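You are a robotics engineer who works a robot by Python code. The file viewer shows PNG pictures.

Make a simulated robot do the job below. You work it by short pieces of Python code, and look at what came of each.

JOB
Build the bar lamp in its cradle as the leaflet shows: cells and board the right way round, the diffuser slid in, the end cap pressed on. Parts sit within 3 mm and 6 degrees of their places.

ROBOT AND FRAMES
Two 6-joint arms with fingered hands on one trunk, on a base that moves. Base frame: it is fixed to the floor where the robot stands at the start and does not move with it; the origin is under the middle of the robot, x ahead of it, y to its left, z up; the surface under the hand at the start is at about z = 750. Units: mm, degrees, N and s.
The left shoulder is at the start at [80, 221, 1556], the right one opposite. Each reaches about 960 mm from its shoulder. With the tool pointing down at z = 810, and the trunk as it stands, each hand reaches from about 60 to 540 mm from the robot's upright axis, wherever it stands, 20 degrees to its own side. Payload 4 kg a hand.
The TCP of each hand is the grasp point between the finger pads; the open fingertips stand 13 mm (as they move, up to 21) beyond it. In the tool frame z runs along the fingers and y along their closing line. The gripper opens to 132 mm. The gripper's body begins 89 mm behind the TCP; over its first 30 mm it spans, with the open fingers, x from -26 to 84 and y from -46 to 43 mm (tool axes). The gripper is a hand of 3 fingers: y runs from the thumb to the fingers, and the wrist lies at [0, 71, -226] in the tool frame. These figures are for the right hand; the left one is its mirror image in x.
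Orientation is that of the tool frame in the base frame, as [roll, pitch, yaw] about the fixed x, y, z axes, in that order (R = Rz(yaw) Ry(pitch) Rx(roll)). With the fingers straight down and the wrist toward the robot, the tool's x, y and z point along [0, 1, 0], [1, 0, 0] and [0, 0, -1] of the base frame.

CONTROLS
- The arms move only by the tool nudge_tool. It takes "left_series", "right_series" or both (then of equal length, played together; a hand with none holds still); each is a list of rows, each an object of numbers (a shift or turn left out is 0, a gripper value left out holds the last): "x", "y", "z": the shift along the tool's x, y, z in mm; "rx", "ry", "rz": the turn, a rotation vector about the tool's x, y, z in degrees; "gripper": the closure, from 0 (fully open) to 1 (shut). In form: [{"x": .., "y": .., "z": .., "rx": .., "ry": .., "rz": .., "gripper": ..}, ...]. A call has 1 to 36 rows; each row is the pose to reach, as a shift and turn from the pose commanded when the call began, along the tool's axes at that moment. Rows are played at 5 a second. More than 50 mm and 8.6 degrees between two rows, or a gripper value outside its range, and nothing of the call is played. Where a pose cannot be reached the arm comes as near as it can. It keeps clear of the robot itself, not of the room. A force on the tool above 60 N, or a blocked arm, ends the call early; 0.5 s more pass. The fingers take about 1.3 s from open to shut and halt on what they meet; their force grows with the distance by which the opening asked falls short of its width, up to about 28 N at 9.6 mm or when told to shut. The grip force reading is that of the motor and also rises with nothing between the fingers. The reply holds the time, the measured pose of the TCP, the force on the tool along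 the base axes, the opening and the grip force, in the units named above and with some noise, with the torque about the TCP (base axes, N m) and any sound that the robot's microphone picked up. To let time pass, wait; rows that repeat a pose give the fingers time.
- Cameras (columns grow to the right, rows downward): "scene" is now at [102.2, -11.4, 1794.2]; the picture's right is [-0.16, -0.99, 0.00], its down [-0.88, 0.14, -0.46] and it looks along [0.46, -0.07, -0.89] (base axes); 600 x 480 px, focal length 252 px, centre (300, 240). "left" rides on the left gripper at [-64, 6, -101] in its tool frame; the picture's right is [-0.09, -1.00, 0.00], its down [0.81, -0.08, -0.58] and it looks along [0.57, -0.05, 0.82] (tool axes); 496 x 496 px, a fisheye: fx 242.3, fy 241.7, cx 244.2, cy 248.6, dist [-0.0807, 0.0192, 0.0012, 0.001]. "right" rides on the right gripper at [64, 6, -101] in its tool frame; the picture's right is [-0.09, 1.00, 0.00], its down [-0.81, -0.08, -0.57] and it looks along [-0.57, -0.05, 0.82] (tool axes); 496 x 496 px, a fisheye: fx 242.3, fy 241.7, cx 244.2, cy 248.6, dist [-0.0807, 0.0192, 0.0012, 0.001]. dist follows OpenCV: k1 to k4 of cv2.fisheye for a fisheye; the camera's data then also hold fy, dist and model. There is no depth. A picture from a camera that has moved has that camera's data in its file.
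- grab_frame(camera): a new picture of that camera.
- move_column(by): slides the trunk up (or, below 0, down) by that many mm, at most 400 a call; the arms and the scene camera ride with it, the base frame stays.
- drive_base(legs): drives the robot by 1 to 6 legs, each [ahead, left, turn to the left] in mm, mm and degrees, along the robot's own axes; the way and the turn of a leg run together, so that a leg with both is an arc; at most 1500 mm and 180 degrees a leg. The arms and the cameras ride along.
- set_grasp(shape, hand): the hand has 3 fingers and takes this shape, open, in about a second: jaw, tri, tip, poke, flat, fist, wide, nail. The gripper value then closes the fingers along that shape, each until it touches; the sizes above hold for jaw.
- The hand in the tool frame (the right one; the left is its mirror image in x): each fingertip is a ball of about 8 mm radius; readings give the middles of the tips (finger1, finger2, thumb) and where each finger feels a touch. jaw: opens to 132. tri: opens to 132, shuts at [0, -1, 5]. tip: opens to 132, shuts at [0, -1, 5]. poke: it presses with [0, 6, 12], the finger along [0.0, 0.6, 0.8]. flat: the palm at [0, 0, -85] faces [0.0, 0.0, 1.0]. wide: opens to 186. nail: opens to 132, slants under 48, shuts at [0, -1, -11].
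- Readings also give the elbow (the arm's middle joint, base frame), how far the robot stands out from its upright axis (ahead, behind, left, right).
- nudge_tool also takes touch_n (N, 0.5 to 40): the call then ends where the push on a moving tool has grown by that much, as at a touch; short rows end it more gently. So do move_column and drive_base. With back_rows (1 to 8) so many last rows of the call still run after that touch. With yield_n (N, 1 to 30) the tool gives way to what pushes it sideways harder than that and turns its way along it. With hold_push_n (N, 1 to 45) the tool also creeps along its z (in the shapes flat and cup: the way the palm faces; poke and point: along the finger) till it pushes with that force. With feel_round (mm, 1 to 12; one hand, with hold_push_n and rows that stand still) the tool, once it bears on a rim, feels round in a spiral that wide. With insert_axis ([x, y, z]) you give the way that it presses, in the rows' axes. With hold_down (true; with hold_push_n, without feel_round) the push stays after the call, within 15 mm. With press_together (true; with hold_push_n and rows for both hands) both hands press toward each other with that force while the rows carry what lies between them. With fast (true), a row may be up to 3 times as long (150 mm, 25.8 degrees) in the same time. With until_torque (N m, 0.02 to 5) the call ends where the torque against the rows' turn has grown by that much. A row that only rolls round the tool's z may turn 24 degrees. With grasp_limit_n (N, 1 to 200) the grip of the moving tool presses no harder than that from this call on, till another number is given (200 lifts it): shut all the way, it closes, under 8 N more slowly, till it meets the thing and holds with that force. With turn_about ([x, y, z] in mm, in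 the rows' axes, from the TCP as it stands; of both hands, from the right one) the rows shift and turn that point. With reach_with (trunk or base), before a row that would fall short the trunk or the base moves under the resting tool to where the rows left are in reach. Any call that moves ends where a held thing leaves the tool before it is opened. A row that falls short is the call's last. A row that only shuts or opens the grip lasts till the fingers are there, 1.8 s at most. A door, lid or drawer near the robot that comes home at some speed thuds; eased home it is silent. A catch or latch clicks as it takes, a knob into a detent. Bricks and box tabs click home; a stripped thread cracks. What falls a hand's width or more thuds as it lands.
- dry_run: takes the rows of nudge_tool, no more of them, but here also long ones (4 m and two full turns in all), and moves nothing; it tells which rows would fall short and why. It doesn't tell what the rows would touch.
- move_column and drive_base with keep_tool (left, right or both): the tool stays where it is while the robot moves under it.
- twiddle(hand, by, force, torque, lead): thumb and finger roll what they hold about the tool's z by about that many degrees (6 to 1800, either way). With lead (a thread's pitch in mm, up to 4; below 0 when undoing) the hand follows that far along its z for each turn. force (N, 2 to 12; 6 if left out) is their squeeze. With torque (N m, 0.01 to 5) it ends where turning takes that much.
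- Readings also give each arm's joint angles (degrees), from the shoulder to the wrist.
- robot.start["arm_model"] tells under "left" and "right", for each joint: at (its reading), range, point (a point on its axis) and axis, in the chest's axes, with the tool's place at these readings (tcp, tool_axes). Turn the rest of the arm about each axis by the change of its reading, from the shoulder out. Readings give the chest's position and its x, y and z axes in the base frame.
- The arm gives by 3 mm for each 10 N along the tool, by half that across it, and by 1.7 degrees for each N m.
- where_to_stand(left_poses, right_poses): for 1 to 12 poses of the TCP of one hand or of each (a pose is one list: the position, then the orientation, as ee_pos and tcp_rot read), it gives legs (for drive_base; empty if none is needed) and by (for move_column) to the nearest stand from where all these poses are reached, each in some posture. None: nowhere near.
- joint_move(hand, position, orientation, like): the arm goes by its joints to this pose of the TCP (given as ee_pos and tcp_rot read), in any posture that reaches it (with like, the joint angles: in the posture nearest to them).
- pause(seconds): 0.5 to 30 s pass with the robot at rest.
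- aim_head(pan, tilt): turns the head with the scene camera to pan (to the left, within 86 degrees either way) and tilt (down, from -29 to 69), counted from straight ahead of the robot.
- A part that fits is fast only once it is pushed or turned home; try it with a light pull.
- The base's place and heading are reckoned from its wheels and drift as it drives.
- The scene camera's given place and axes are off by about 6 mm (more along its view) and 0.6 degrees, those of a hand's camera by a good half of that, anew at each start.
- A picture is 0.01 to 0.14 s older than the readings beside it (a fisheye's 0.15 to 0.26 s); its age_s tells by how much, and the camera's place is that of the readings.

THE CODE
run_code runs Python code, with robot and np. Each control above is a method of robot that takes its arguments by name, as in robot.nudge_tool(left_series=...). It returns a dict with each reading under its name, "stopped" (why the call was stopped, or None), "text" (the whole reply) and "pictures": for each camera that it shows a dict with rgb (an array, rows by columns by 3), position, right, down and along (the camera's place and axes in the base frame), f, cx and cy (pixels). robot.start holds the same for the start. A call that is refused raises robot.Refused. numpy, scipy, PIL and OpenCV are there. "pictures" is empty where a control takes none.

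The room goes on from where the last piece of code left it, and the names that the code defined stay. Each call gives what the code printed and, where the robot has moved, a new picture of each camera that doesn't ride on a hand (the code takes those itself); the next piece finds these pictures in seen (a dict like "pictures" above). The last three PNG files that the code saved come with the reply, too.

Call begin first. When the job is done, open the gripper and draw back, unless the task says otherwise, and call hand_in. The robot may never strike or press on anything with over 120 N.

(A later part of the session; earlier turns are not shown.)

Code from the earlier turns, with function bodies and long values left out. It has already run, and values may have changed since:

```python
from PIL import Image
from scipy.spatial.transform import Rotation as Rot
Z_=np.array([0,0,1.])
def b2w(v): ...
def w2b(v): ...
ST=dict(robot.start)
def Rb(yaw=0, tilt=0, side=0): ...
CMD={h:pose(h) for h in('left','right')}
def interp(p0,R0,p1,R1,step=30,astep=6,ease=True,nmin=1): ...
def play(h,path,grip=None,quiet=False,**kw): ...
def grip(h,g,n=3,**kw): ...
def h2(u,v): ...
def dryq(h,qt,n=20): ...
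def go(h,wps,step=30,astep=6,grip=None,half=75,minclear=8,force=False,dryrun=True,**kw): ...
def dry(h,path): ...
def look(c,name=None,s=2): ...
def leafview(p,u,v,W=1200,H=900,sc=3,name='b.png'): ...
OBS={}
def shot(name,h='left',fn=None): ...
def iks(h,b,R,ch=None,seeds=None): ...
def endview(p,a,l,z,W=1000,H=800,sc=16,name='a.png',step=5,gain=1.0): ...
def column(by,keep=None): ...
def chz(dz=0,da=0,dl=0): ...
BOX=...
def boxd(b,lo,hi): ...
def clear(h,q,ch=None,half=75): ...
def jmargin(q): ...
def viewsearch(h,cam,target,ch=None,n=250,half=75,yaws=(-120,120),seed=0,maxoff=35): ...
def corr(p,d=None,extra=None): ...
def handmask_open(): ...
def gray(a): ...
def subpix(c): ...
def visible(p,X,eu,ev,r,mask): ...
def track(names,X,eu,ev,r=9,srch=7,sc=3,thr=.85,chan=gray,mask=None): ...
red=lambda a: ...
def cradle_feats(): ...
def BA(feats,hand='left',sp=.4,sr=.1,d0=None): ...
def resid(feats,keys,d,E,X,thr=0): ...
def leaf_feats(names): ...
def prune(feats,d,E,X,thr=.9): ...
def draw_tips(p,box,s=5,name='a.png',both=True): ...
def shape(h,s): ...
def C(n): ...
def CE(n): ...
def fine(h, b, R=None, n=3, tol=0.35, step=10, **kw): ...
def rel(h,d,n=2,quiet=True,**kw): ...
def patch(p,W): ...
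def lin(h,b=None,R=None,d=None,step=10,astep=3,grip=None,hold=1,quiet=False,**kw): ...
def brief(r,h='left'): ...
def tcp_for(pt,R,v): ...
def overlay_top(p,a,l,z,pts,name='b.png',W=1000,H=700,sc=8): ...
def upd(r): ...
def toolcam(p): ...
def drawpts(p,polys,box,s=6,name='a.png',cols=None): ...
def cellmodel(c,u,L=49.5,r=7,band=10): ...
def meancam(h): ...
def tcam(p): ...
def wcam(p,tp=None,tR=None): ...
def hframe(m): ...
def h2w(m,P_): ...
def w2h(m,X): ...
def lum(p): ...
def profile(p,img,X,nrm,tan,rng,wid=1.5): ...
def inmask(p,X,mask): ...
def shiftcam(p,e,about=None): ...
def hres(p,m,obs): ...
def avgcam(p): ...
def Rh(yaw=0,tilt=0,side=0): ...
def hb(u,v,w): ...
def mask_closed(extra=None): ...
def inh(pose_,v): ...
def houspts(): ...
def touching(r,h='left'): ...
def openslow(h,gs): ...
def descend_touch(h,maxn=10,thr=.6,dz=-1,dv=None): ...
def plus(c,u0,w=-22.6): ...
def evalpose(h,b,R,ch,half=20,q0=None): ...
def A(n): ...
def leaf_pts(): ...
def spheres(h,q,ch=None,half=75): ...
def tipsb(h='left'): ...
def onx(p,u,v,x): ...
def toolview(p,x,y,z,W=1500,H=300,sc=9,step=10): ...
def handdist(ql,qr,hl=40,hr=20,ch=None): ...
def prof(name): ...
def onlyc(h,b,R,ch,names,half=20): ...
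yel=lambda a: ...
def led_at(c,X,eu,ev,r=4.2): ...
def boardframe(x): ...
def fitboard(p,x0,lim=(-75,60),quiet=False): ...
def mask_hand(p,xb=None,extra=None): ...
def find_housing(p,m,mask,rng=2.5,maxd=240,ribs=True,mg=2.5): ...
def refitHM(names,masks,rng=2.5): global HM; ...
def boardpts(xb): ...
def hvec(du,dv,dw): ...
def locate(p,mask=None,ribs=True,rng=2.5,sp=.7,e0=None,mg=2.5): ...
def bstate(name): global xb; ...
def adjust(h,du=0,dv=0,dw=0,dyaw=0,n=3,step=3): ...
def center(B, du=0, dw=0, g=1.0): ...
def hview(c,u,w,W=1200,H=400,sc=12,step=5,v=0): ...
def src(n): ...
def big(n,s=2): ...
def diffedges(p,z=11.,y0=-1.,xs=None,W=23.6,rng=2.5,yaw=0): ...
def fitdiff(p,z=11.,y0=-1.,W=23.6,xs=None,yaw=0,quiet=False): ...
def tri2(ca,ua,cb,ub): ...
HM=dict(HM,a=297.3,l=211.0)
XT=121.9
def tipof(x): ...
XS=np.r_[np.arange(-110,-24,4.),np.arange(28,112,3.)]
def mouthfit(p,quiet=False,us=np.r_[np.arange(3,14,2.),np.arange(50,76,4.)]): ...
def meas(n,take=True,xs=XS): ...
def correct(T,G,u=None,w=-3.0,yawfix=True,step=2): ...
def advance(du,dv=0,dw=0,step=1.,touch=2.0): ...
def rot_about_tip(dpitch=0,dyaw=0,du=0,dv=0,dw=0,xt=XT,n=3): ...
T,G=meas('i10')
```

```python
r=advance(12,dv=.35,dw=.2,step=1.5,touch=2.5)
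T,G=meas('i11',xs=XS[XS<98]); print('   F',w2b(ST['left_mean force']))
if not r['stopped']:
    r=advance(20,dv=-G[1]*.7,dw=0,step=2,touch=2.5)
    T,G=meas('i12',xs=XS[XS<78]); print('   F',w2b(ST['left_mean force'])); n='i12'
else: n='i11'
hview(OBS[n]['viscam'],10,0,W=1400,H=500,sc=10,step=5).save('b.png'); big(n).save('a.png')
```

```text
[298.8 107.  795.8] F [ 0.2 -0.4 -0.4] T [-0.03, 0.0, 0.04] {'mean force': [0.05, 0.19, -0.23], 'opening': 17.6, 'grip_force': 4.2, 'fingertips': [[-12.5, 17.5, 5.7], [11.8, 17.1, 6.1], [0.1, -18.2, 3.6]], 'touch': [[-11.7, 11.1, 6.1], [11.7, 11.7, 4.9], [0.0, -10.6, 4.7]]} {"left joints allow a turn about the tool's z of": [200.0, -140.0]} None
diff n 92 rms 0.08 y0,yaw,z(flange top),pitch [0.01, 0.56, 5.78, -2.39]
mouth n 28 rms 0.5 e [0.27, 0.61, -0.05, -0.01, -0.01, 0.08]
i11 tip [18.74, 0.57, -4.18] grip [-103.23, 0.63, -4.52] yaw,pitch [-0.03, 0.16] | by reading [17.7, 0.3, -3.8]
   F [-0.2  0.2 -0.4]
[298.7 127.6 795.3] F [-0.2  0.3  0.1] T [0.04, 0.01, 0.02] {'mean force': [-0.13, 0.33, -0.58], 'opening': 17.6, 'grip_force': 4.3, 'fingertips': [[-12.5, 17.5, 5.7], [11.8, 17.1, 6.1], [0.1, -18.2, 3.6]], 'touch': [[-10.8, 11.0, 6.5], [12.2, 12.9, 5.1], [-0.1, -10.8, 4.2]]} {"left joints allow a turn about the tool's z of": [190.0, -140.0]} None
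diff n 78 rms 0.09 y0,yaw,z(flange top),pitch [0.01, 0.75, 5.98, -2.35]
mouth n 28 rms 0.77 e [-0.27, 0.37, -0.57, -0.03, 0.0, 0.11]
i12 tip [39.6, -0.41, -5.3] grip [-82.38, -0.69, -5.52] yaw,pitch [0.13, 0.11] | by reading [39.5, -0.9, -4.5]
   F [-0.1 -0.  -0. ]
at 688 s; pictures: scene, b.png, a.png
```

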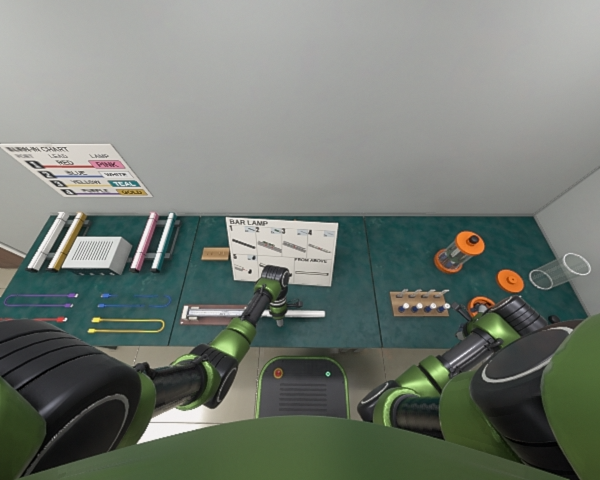

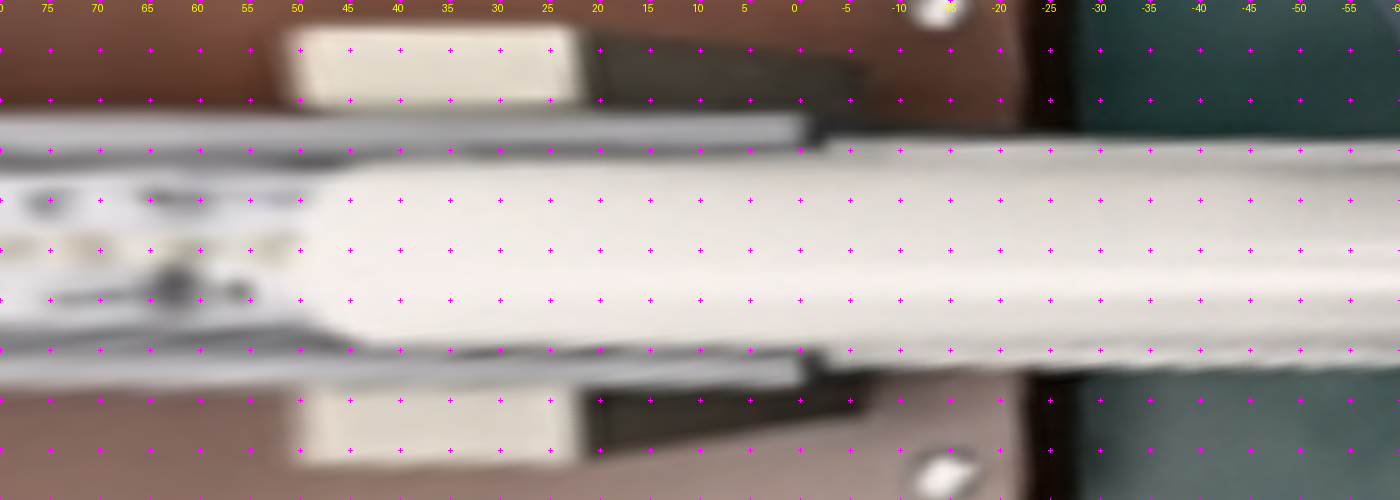

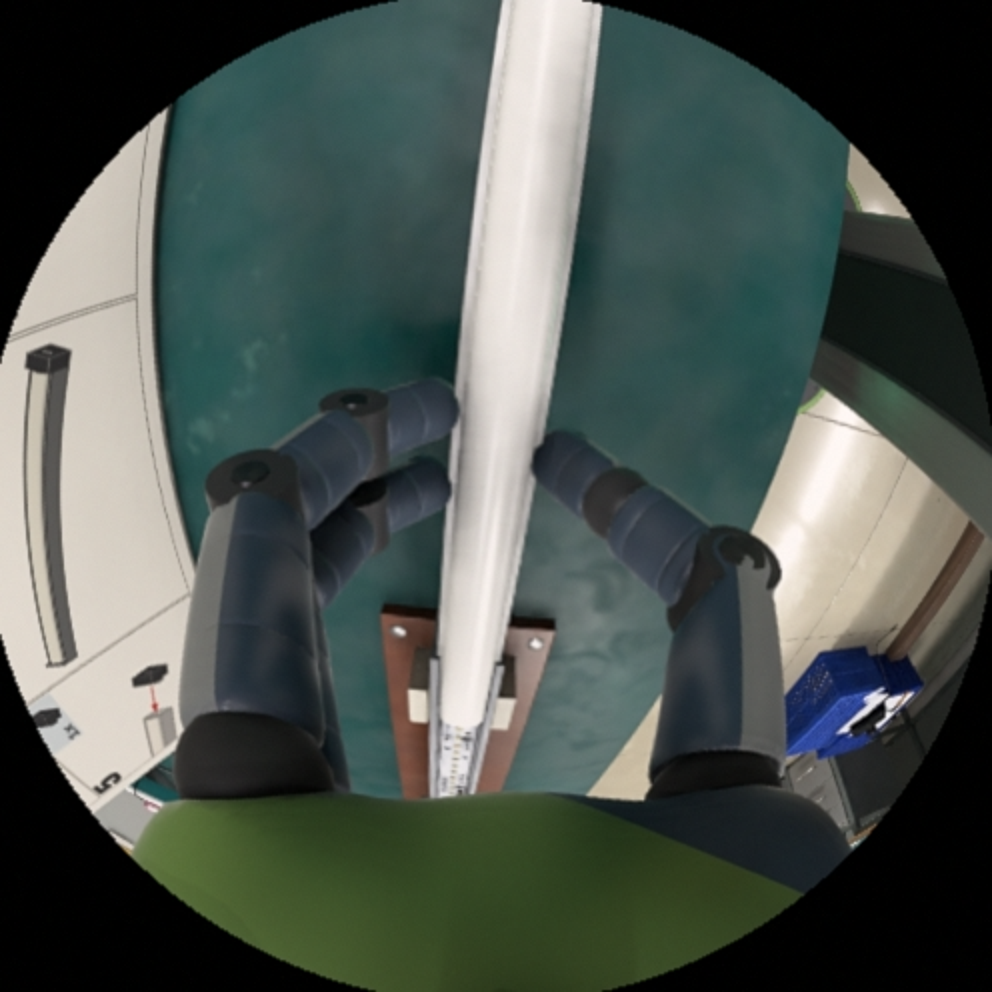

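```python
US2=np.r_[np.arange(3,14,2.),np.arange(72,130,5.)]
r=advance(28,dv=.45,dw=.4,step=2,touch=2.5)
T,G=meas('i13',xs=XS[XS<50]); print('   F',w2b(ST['left_mean force']))
if not r['stopped']:
    r=advance(-27-G[0],dv=-G[1]*.7,dw=0,step=2,touch=2.5)
    shot('i14'); x=fitdiff(OBS['i14'],5,-.2,yaw=.6,xs=np.arange(-110,-20,3.)); pv=mouthfit(OBS['i14'],us=US2); print(inh(pv,[0,x[0],x[2]+.35])); print('   F',w2b(ST['left_mean force'])); n='i14'
else: n='i13'
hview(OBS[n]['viscam'],30,0,W=1400,H=400,sc=7,step=10).save('b.png'); big(n).save('a.png')
```

```text
[298.3 156.2 796. ] F [ 0.2 -0.2 -0.7] T [-0.01, 0.0, -0.01] {'mean force': [0.22, -0.12, 0.18], 'opening': 17.6, 'grip_force': 4.2, 'fingertips': [[-12.5, 17.5, 5.7], [11.8, 17.1, 6.1], [0.1, -18.2, 3.6]], 'touch': [[-10.2, 10.6, 5.7], [11.7, 12.6, 5.4], [0.1, -10.9, 3.5]]} {"left joints allow a turn about the tool's z of": [190.0, -140.0]} None
diff n 60 rms 0.06 y0,yaw,z(flange top),pitch [0.02, 0.67, 5.68, -2.56]
mouth n 27 rms 0.67 e [-0.55, 0.27, -0.36, -0.01, 0.01, 0.01]
i13 tip [66.85, 0.42, -3.7] grip [-55.14, 0.16, -4.39] yaw,pitch [0.12, 0.33] | by reading [66.7, 0.9, -2.9]
   F [-0.   0.  -0.2]
[298.  183.9 795.3] F [-0.3 -0.3 -0.1] T [0.01, -0.02, -0.02] {'mean force': [0.0, 0.28, 0.0], 'opening': 17.4, 'grip_force': 4.3, 'fingertips': [[-11.9, 17.1, 5.8], [12.3, 17.8, 5.9], [0.1, -19.0, 3.6]], 'touch': [[-11.5, 11.3, 5.0], [11.9, 11.1, 4.9], [-0.3, -12.3, 4.1]]} {"left joints allow a turn about the tool's z of": [180.0, -150.0]} None
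diff n 60 rms 0.04 y0,yaw,z(flange top),pitch [-0.35, 1.17, 5.23, -3.04]
mouth n 38 rms 0.58 e [-1.48, -0.18, -0.42, -0.02, 0.02, -0.12]
[-26.7  -1.3  -4.4]
   F [ 0.7  0.1 -0. ]
at 696 s; pictures: scene, b.png, a.png
```

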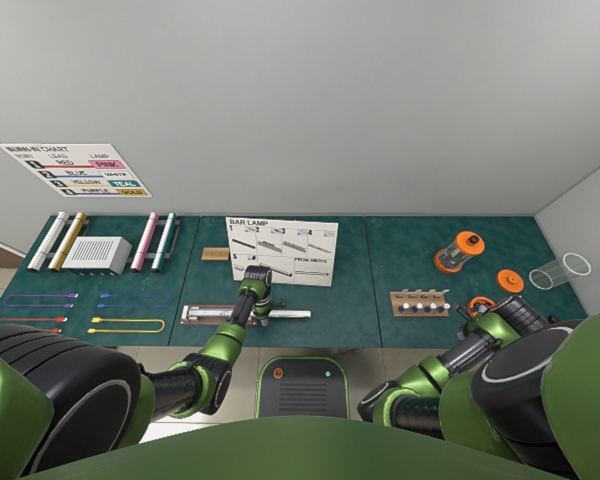

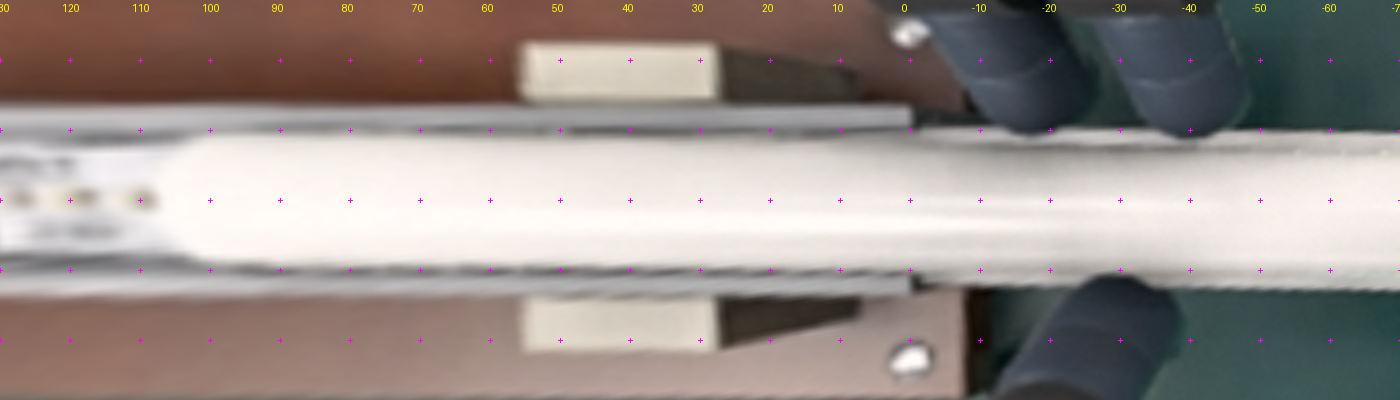

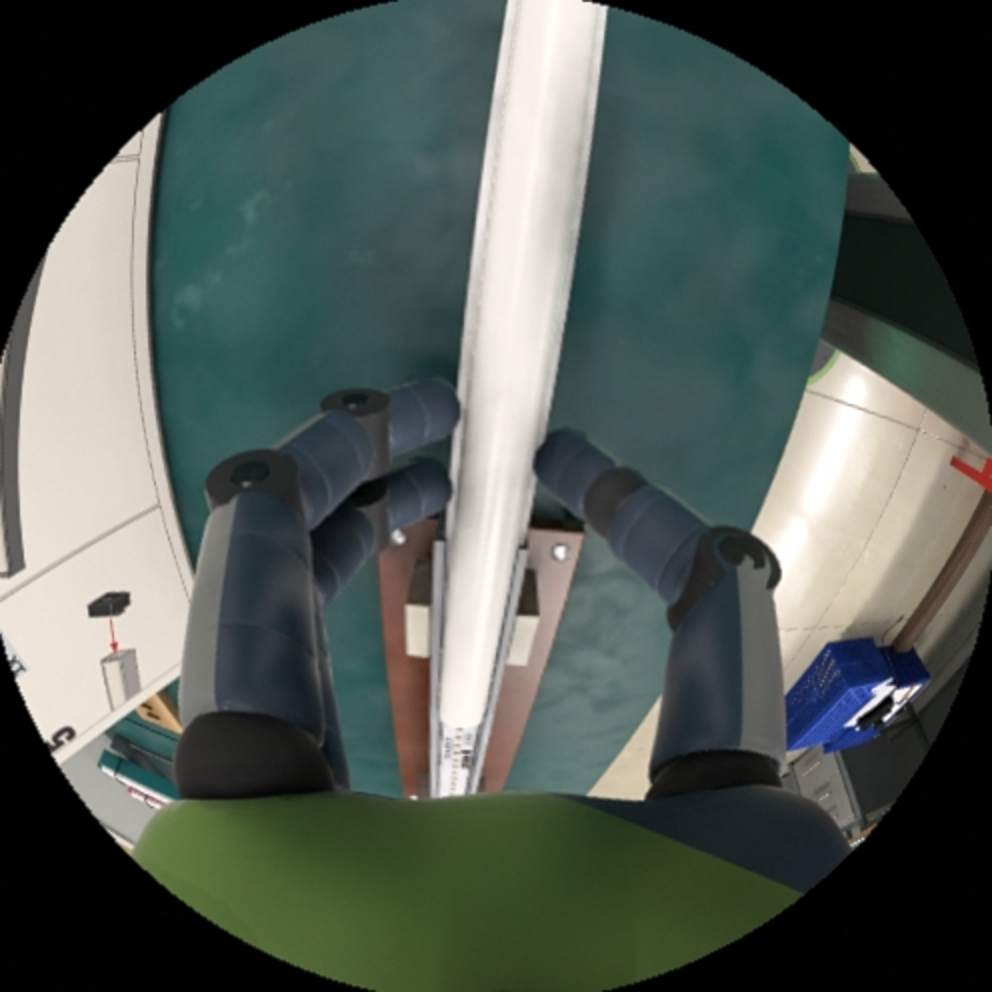

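```python
adjust('left',dv=.7,dw=-.4)
openslow('left',[.86,.84,.82,.80,.78,.76,.75,.75])
shot('j0'); x=fitdiff(OBS['j0'],5.5,-.2,yaw=.6,xs=np.arange(-110,-20,3.))
adjust('left',du=-3,dw=26,step=6)
go('left',[(hb(-130,0,30),Rh(0,2.5))],step=15,half=18,minclear=5)
shot('j1','left','a.png')
hview(A('j1'),-90,-3.5,W=1500,H=300,sc=5,step=10).save('b.png')
```

```text
[297.6 185.1 795.1] F [ 0.3  0.2 -0.3] T [0.01, -0.01, -0.03] {'mean force': [0.06, 0.1, 0.26], 'opening': 33.8, 'grip_force': 0.1, 'fingertips': [[-12.4, 25.0, 5.1], [11.5, 24.0, 5.7], [0.0, -26.1, 3.9]]} {"left joints allow a turn about the tool's z of": [180.0, -150.0]} None
diff n 60 rms 0.05 y0,yaw,z(flange top),pitch [-0.36, 0.8, 5.68, -2.97]
left ikerr 0.0 dq 3 q [ -29.5    3.2    0.    70.8   18.3 -107.1   29.7] {'wall': (400, 'wrist'), 'leaf': (107, 'fing'), 'table': (141, 'palm'), 'obj': (21, 'tip/housing')}
left at [299.   81.7 821.5] err [-0.3  0.6 -2.3] [ 0. -0.  0.] F [-0.  -0.6  1.1] open 33.8 gf 0.0 q [ -29.5    2.4    0.    71.6   18.3 -106.8   29.7] stop None
at 705 s; pictures: scene, a.png, b.png
```

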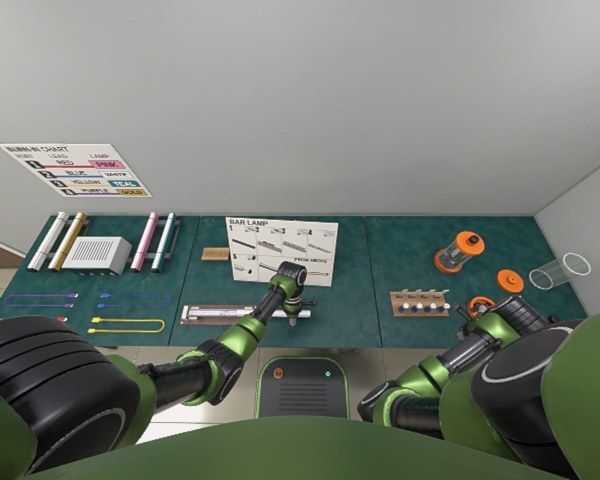

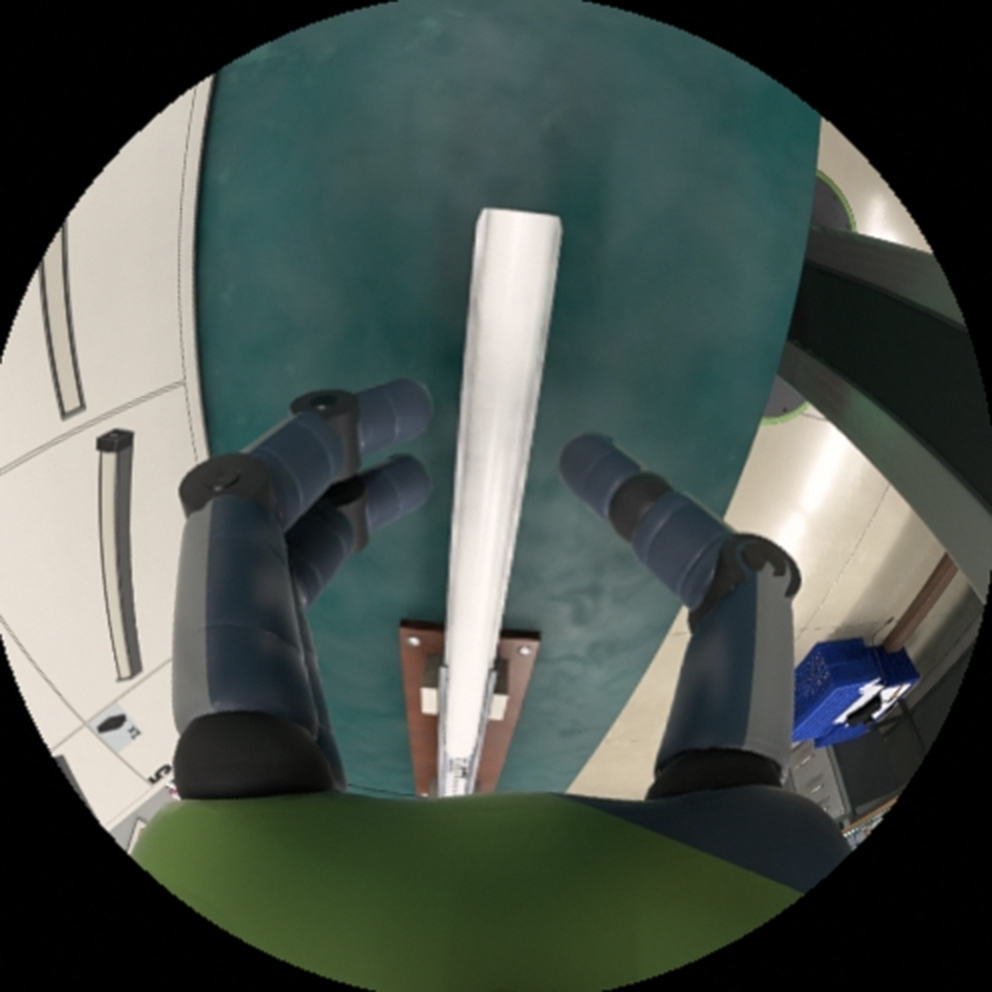

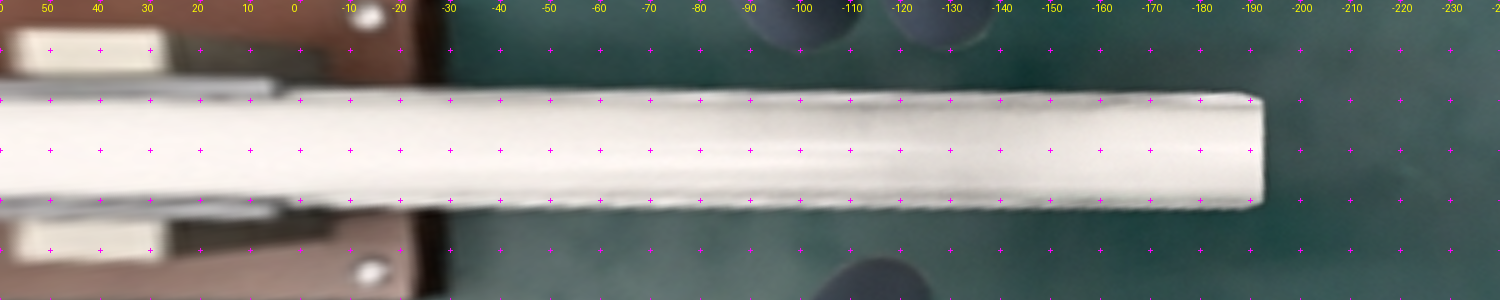

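```python
p=OBS['j1']; x=fitdiff(p,33,-1,yaw=0,xs=np.arange(-54,110,4.))
for xx_ in(-62,30,120): print(xx_,inh(p['tool'],[xx_,x[0]+np.radians(x[1])*xx_,x[2]-.5+np.radians(x[3]+.41)*xx_]))
F2=np.array([11.9,24.5,5.3]); R=Rh(0,2.5)
b=tcp_for(hb(-207,0,3.5),R,F2); print(b)
go('left',[(b+[0,-3,24],R),(b+[0,0,1.5],R)],step=12,half=18,minclear=5)
shot('j2','left','a.png'); p=OBS['j2']
x=fitdiff(p,13,24,yaw=0,xs=np.arange(40,200,4.)); print('ball',inh(p['tool'],F2))
for xx_ in(27,120): print('flange top',xx_,x[0]+np.radians(x[1])*xx_,x[2]-.5+np.radians(x[3]+.41)*xx_)
toolview(p,30,20,12,W=1200,H=500,sc=10,step=5).save('b.png')
```

```text
diff n 82 rms 0.12 y0,yaw,z(flange top),pitch [-1.41, 0.13, 32.63, -0.66]
-62 [-191.6   -0.3   -4.7]
30 [-99.6  -0.   -4.3]
120 [-9.6  0.3 -3.9]
[275.9  -8.2 801.5]
left ikerr 0.0 dq 3 q [-42.1  10.4   0.   57.9  24.4 -97.4  38.9] {'wall': (401, 'wrist'), 'leaf': (108, 'fing'), 'table': (120, 'palm'), 'obj': (108, 'tip/housing')}
left at [275.5  -7.6 801. ] err [-0.4  0.7 -2. ] [ 0.  -0.  -0.1] F [-0.6  0.6 -0.7] open 33.8 gf 0.0 q [-42.3   9.6   0.   59.   24.4 -97.3  39. ] stop None
diff n 80 rms 0.19 y0,yaw,z(flange top),pitch [24.48, 0.15, 13.4, -0.42]
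ball [-206.2   -0.2    2.9]
flange top 27 24.550781517965092 12.896683345254132
flange top 120 24.7862460591844 12.884520938577182
at 708 s; pictures: scene, a.png, b.png
```

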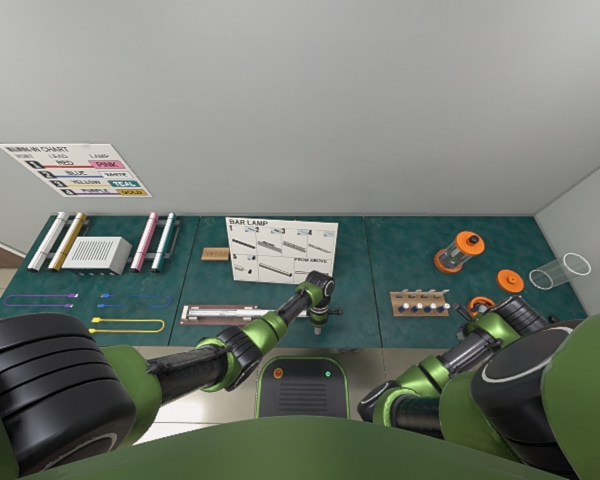

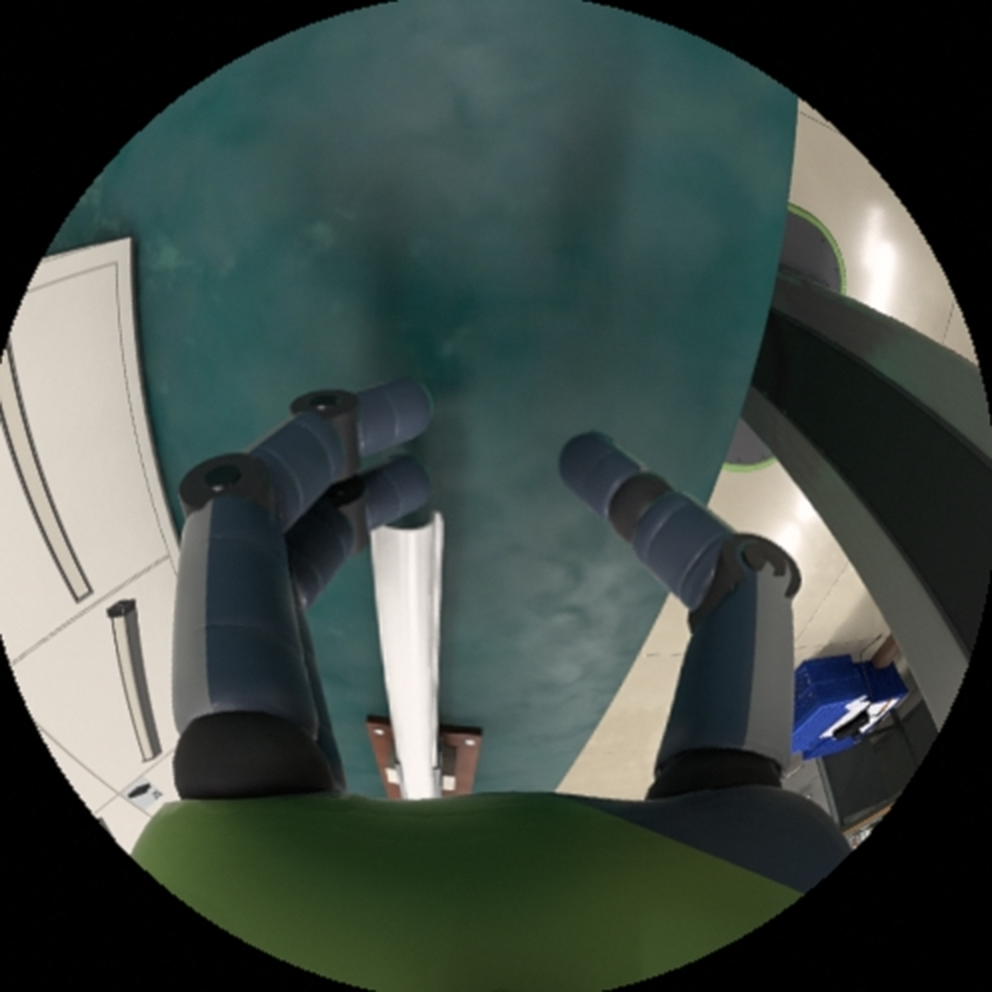

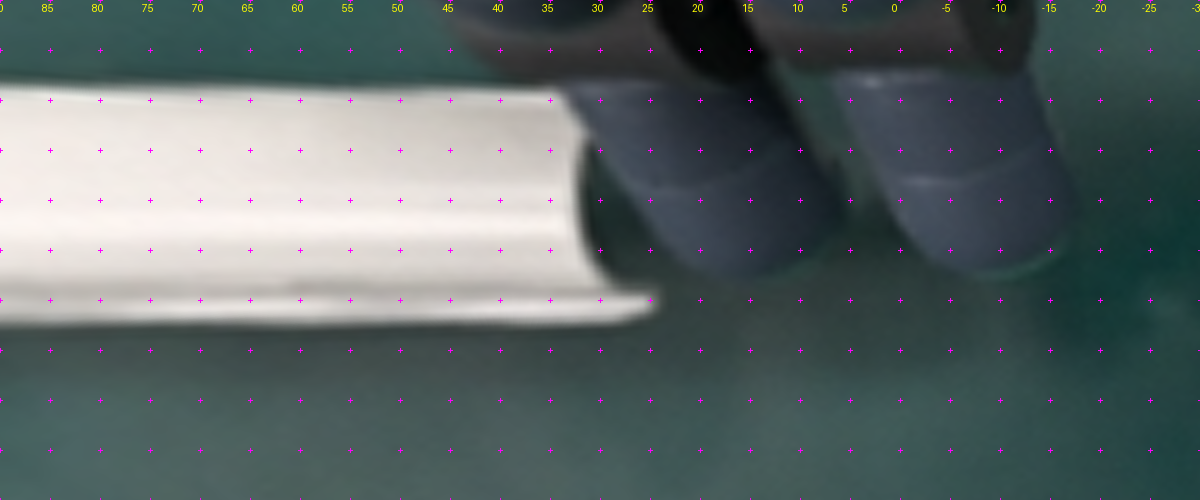

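```python
r=advance(6,dw=1.3,step=1,touch=4)
r=advance(50,dw=0.2,step=2.5,touch=4)
shot('j3','left','a.png'); p=OBS['j3']; brief(ST)
x=fitdiff(p,13,24,yaw=0,xs=np.arange(40,150,3.)); print('ball',inh(p['tool'],F2))
for xx_ in(27,120): print('flange top',xx_,x[0]+np.radians(x[1])*xx_,x[2]-.5+np.radians(x[3]+.41)*xx_)
toolview(p,30,20,12,W=1200,H=500,sc=10,step=5).save('b.png')
```

```text
[275.5  -1.6 801.9] F [ 0.4  0.1 -0.3] T [0.01, 0.01, 0.0] {'mean force': [-0.25, 0.13, -0.13], 'opening': 33.8, 'grip_force': 0.2, 'fingertips': [[-12.4, 25.0, 5.1], [11.5, 24.0, 5.7], [0.0, -26.1, 3.9]]} {"left joints allow a turn about the tool's z of": [220.0, -120.0]} None
[275.   48.9 802.2] F [-0.1  1.2  0.4] T [-0.0, 0.02, 0.0] {'mean force': [-0.24, -0.28, 0.19], 'opening': 33.8, 'grip_force': 0.1, 'fingertips': [[-12.4, 25.0, 5.1], [11.5, 24.0, 5.7], [0.0, -26.1, 3.9]]} {"left joints allow a turn about the tool's z of": [210.0, -130.0]} None
[274.9  49.1 802.4] F [-0.6  0.  -1.1] T [0.02, 0.02, -0.01] {'mean force': [0.0, -0.25, -0.29], 'opening': 33.8, 'grip_force': 0.2, 'fingertips': [[-12.4, 25.0, 5.1], [11.5, 24.0, 5.7], [0.0, -26.1, 3.9]]} {} None
diff n 74 rms 0.17 y0,yaw,z(flange top),pitch [24.53, -0.19, 14.62, -1.07]
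ball [-149.7   -0.1    4.4]
flange top 27 24.439924573599594 13.80631716909739
flange top 120 24.13458537002308 12.728663164529607
at 715 s; pictures: scene, a.png, b.png
```

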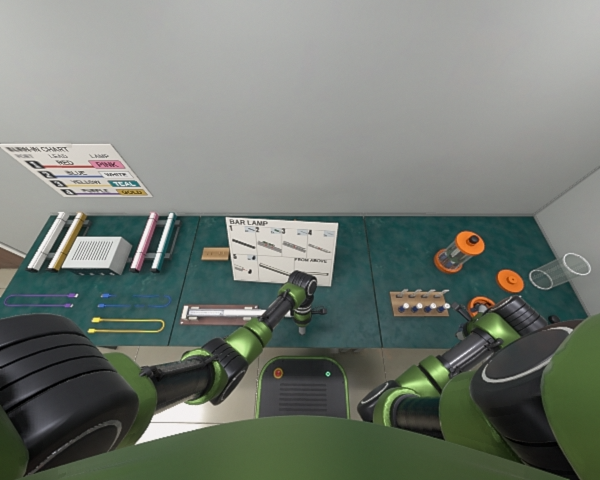

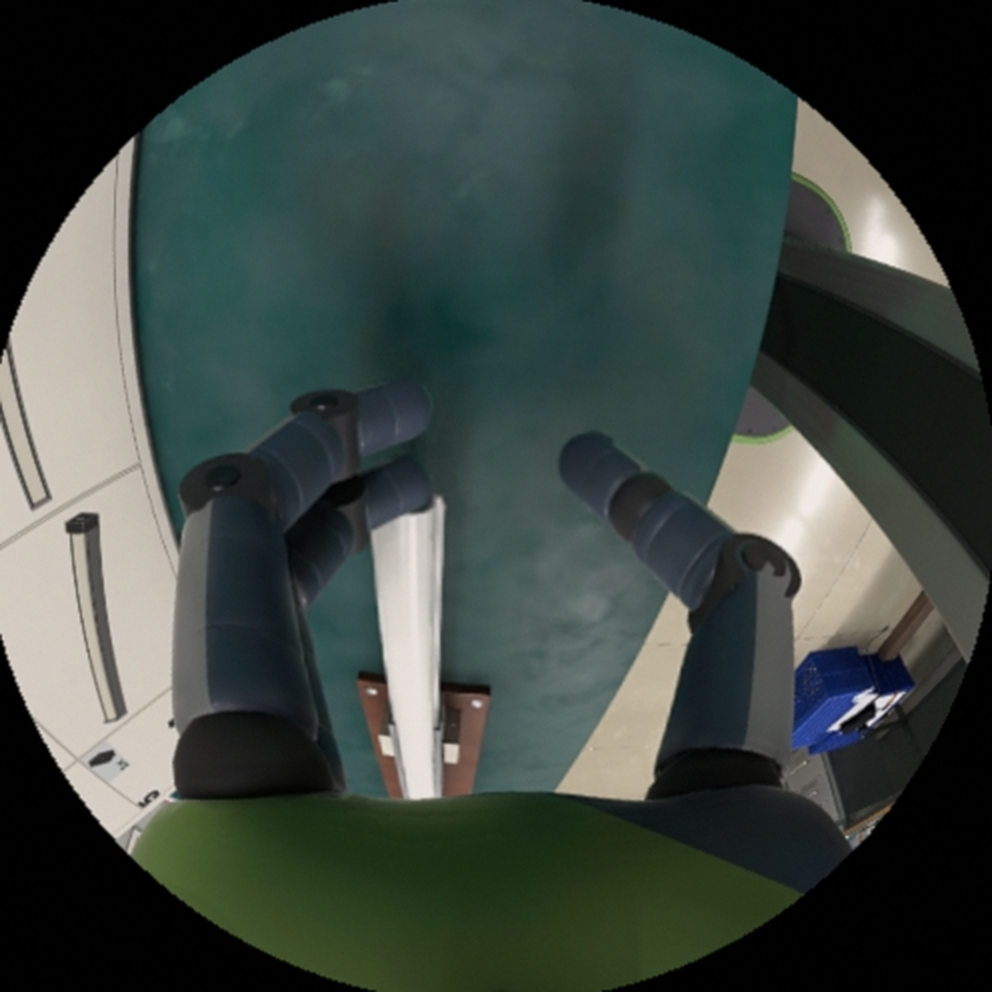

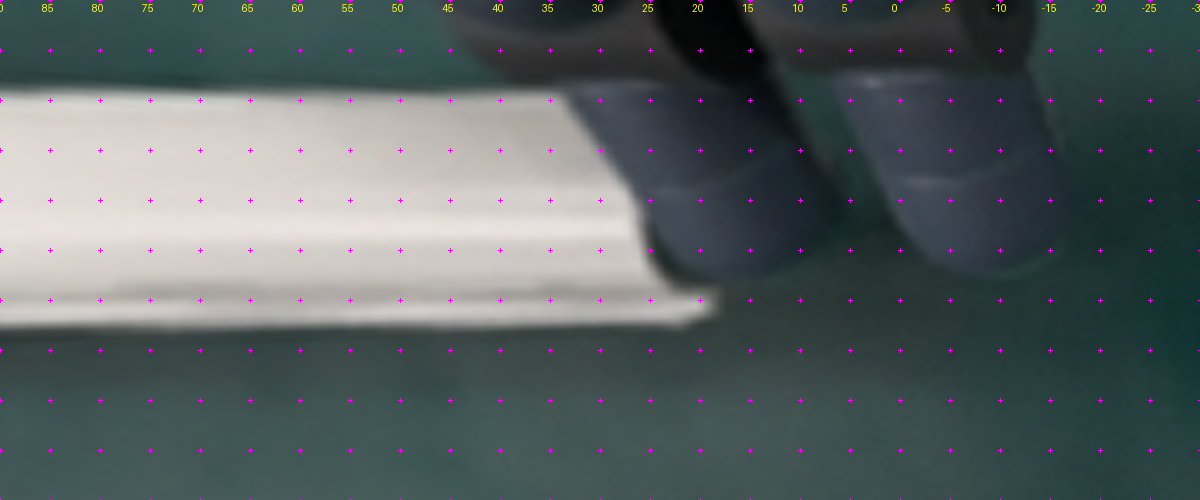

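```python
r=advance(65,dw=0.2,step=2.5,touch=4)
shot('j4'); p=OBS['j4']; print('ball',inh(p['tool'],F2))
if not r['stopped']:
    r=advance(-23-inh(p['tool'],F2)[0],dw=0.2,step=2.5,touch=4)
shot('j5','left','a.png'); p=OBS['j5']; brief(ST); print('ball',inh(p['tool'],F2))
hview(A('j5'),20,0,W=1400,H=500,sc=10,step=5).save('b.png')
```

```text
[272.3 112.8 801.7] F [-0.  -0.6 -0.1] T [-0.02, 0.03, 0.0] {'mean force': [0.28, 0.06, -0.23], 'opening': 33.8, 'grip_force': 0.1, 'fingertips': [[-12.4, 25.0, 5.1], [11.5, 24.0, 5.7], [0.0, -26.1, 3.9]]} {"left joints allow a turn about the tool's z of": [200.0, -130.0]} None
ball [-85.9  -1.7   3.5]
[272.5 176.1 801.3] F [0.6 0.5 0.3] T [0.0, -0.02, -0.05] {'mean force': [0.04, -0.13, 0.08], 'opening': 33.8, 'grip_force': 0.1, 'fingertips': [[-12.4, 25.0, 5.1], [11.5, 24.0, 5.7], [0.0, -26.1, 3.9]]} {"left joints allow a turn about the tool's z of": [190.0, -140.0]} None
[272.4 176.1 801.3] F [ 0.4  0.  -0.3] T [0.0, 0.03, -0.04] {'mean force': [-0.17, -0.05, 0.09], 'opening': 33.8, 'grip_force': 0.0, 'fingertips': [[-12.4, 25.0, 5.1], [11.5, 24.0, 5.7], [0.0, -26.1, 3.9]]} {} None
ball [-22.6  -0.7   3.3]
at 728 s; pictures: scene, a.png, b.png
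```

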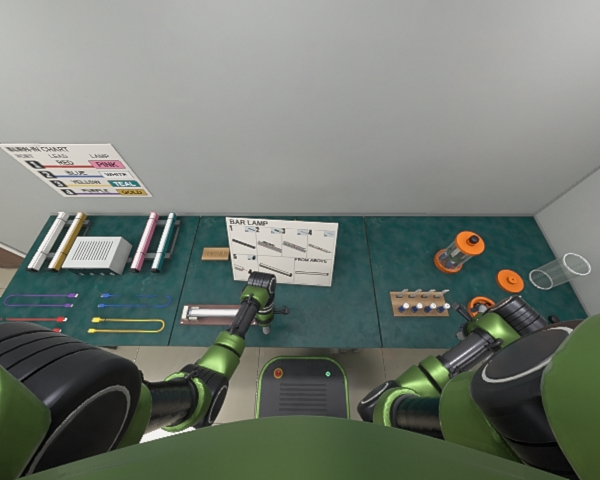

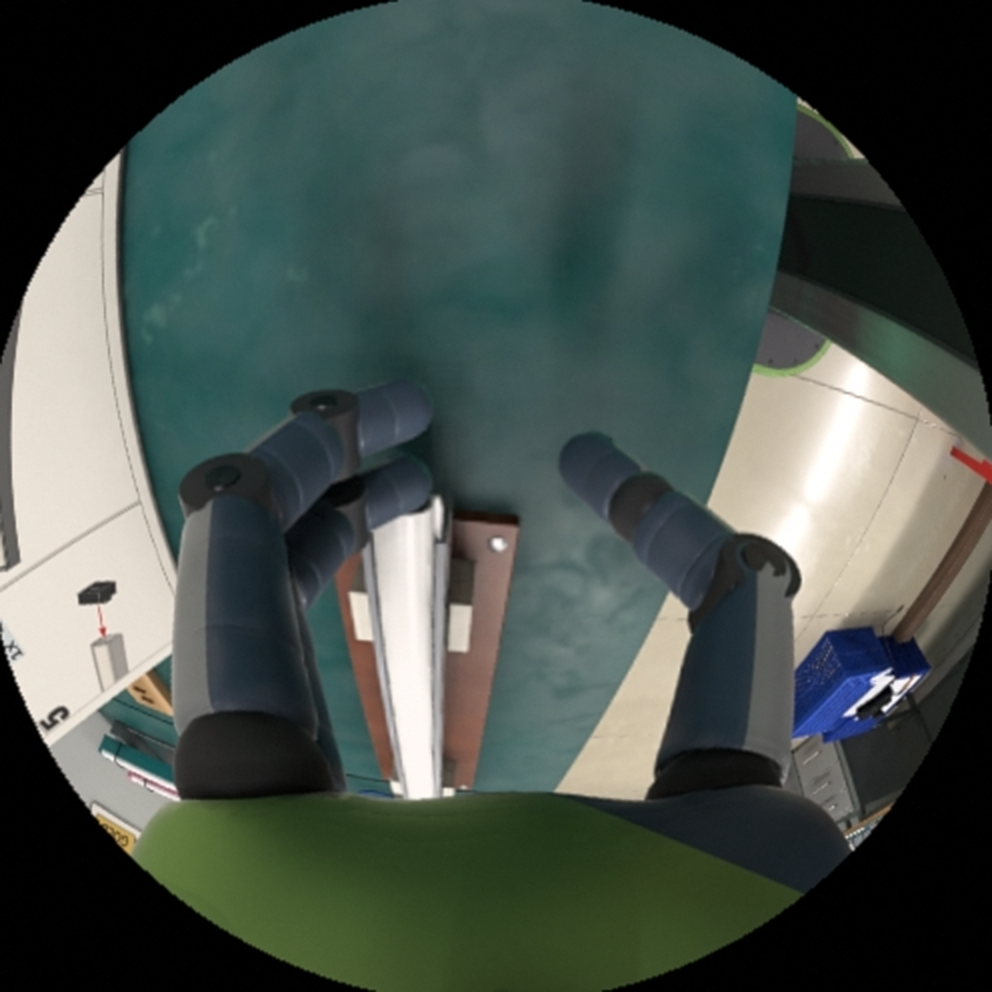

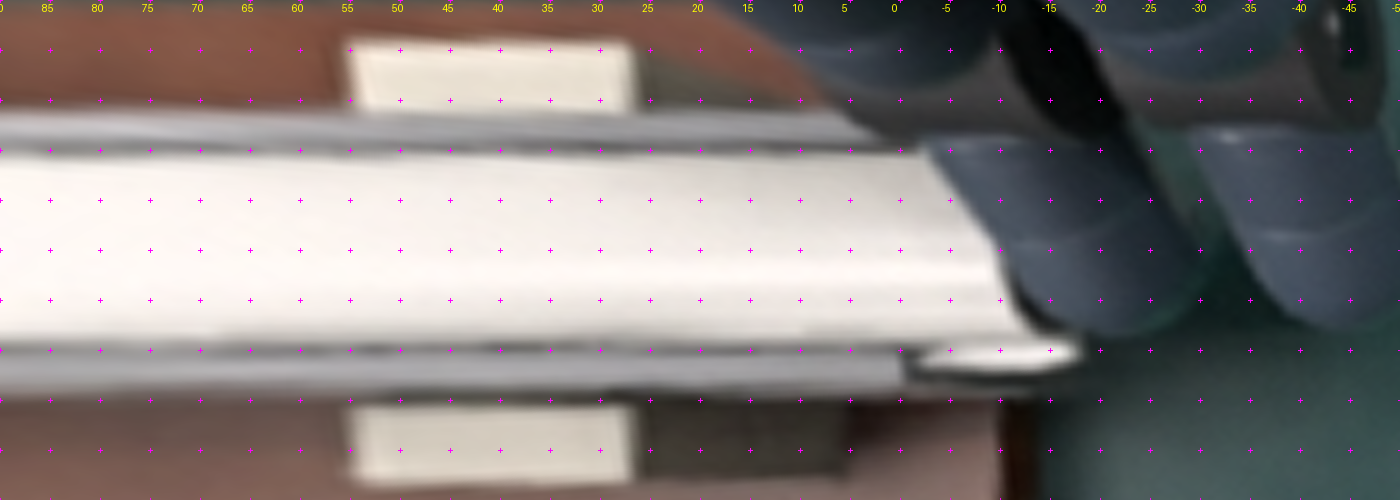

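```python
r=advance(10,dv=.5,dw=0.8,step=1.5,touch=3)
if not r['stopped']: r=advance(8.5,step=.8,touch=2.5)
shot('j6','left','a.png'); p=OBS['j6']; brief(ST); print('ball',inh(p['tool'],F2))
adjust('left',du=-5,step=2); adjust('left',dw=28,step=6)
go('left',[(hb(64,-4,36),Rh(0,4))],step=15,half=18,minclear=5)
shot('j7','left','a.png')
hview(A('j7'),20,0,W=1400,H=500,sc=12,step=5).save('b.png')
```

```text
[272.4 187.5 802.1] F [ 0.6 -0.4  2. ] T [-0.0, -0.01, 0.0] {'mean force': [0.28, -0.13, 0.0], 'opening': 33.8, 'grip_force': 0.1, 'fingertips': [[-12.4, 25.0, 5.1], [11.5, 24.0, 5.7], [0.0, -26.1, 3.9]]} {"left joints allow a turn about the tool's z of": [180.0, -150.0]} None
[271.9 194.5 802.8] F [-0.4 -1.3 -0.8] T [0.01, -0.01, -0.05] {'mean force': [-1.22, -0.96, 0.39], 'opening': 35.3, 'grip_force': 0.1, 'fingertips': [[-12.4, 25.0, 5.1], [11.8, 25.1, 5.0], [0.0, -26.1, 3.9]], 'touch': [None, [18.0, 25.6, 2.9], None]} {"left joints allow a turn about the tool's z of": [180.0, -150.0]} None
[272.  194.6 802.7] F [ 0.6 -1.7  0. ] T [0.03, 0.01, -0.06] {'mean force': [-1.06, -1.24, -0.22], 'opening': 35.0, 'grip_force': 0.1, 'fingertips': [[-12.4, 25.0, 5.1], [11.8, 25.1, 5.0], [0.0, -26.1, 3.9]], 'touch': [None, [17.8, 26.4, 3.5], None]} {} None
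ball [-4.2 -0.8  4.7]
left ikerr 0.0 dq 3 q [   1.6   -6.5    0.    82.8   -1.  -112.4   -1.7] {'wall': (413, 'wrist'), 'leaf': (127, 'fing'), 'table': (146, 'palm'), 'obj': (21, 'tip/housing')}
left at [291.7 275.8 827.8] err [-0.6  0.9 -2. ] [-0.4 -0.   0.3] F [-0.  -0.6  0.3] open 34.3 gf 0.1 q [   2.1   -7.1    0.    83.1   -0.9 -111.9   -1.9] stop None
at 740 s; pictures: scene, a.png, b.png
```

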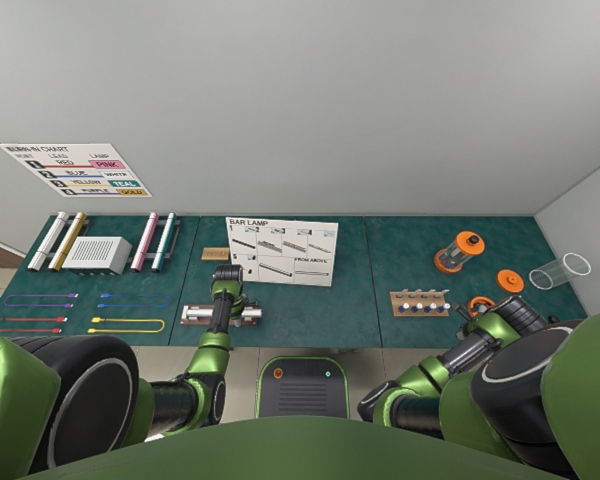

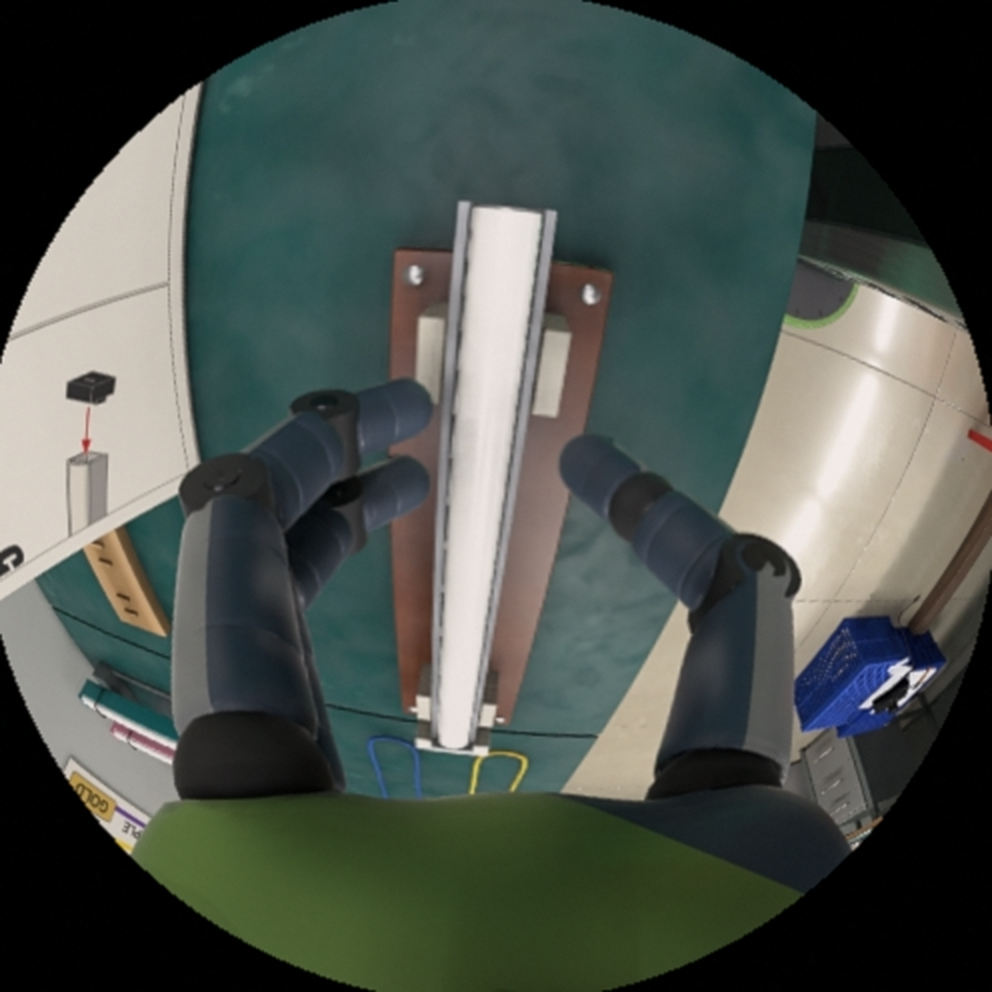

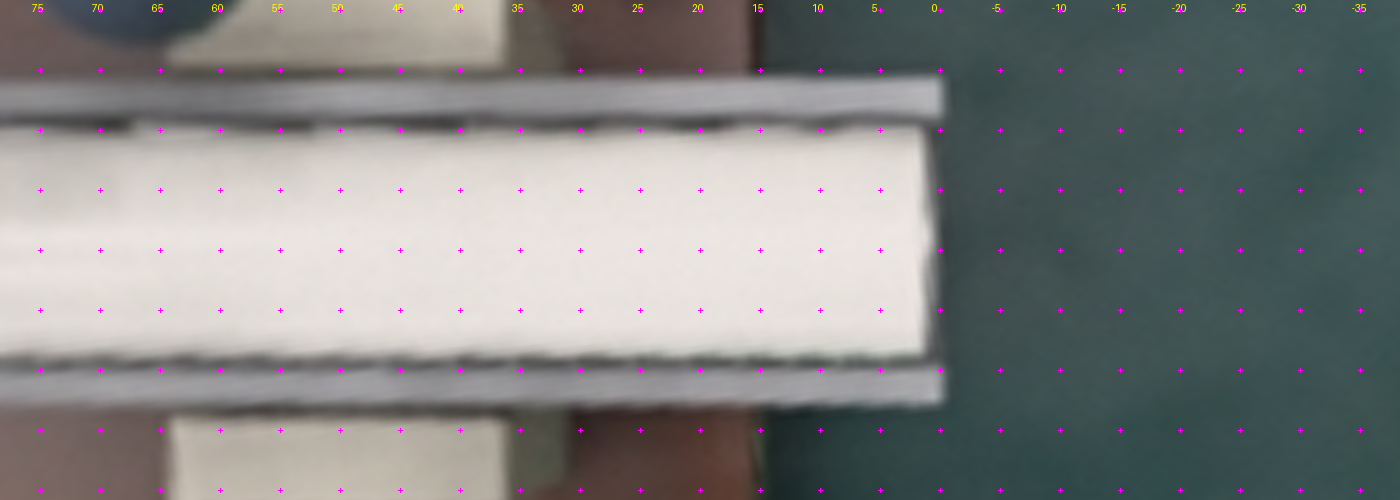

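```python
BOX['housing']=([283,205,750],[312,500,802])
go('left',[(hb(200,-4,50),Rh(0,10)),(hb(345,-4,50),Rh(0,12))],step=25,half=18,minclear=5)
shot('j8','left')
hview(A('j8'),270,0,W=1400,H=500,sc=12,step=5).save('b.png')
go('left',[([360,480,870],Rb(0,15))],step=25,half=18,minclear=5)
ims=[]
for s in('tri','tip'):
    shape('left',s); print(s,'open',ST['left_fingertips'])
    for g in(.6,.78):
        grip('left',g,n=4,quiet=True); print(s,g,ST['left_opening'],ST['left_fingertips'])
    shot('tmp'); ims.append(np.array(big('tmp'))[250:800,100:900])
Image.fromarray(np.hstack(ims)).save('a.png')
```

```text
left ikerr 0.0 dq 4 q [ 45.4   6.5   0.   71.7 -19.8 -98.3 -44.7] {'wall': (414, 'wrist'), 'leaf': (128, 'fing'), 'table': (147, 'palm'), 'obj': (13, 'tip/housing')}
left at [286.2 557.3 840.3] err [-1.9  1.4 -3.5] [0.1 0.1 0. ] F [1.  0.2 0. ] open 34.3 gf 0.1 q [ 46.    6.1   0.   72.  -20.  -97.8 -45.2] stop None
left ikerr 0.0 dq 3 q [  31.6    4.8    0.    78.4  -13.7 -104.4  -33.4] {'wall': (390, 'wrist'), 'leaf': (162, 'fing'), 'table': (160, 'palm'), 'obj': (38, 'tip/blk2')}
left at [359.5 480.4 866.9] err [-0.5  0.4 -3.1] [0.2 0.2 0.3] F [-0.2  0.4 -0.1] open 34.3 gf 0.1 q [  32.1    4.4    0.    78.6  -13.8 -104.1  -33.7] stop None
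tri open [[-12.0, 72.7, 5.4], [11.2, 73.1, 5.8], [-0.2, -74.0, 5.2]]
tri 0.6 52.7 [[-12.0, 35.0, 4.8], [12.0, 35.1, 5.0], [-0.4, -35.8, 3.8]]
tri 0.78 28.7 [[-12.3, 22.5, 4.5], [12.0, 21.7, 5.6], [-0.3, -23.6, 4.0]]
tip open [[-11.6, 67.0, 7.5], [12.1, 68.6, 7.2], [0.0, -71.8, 4.4]]
tip 0.6 52.4 [[-12.3, 35.0, 6.0], [11.6, 33.9, 5.1], [0.1, -34.6, 4.1]]
tip 0.78 28.3 [[-11.4, 22.6, 5.1], [12.9, 23.4, 5.7], [-1.0, -23.8, 4.4]]
at 758 s; pictures: scene, b.png, a.png
```

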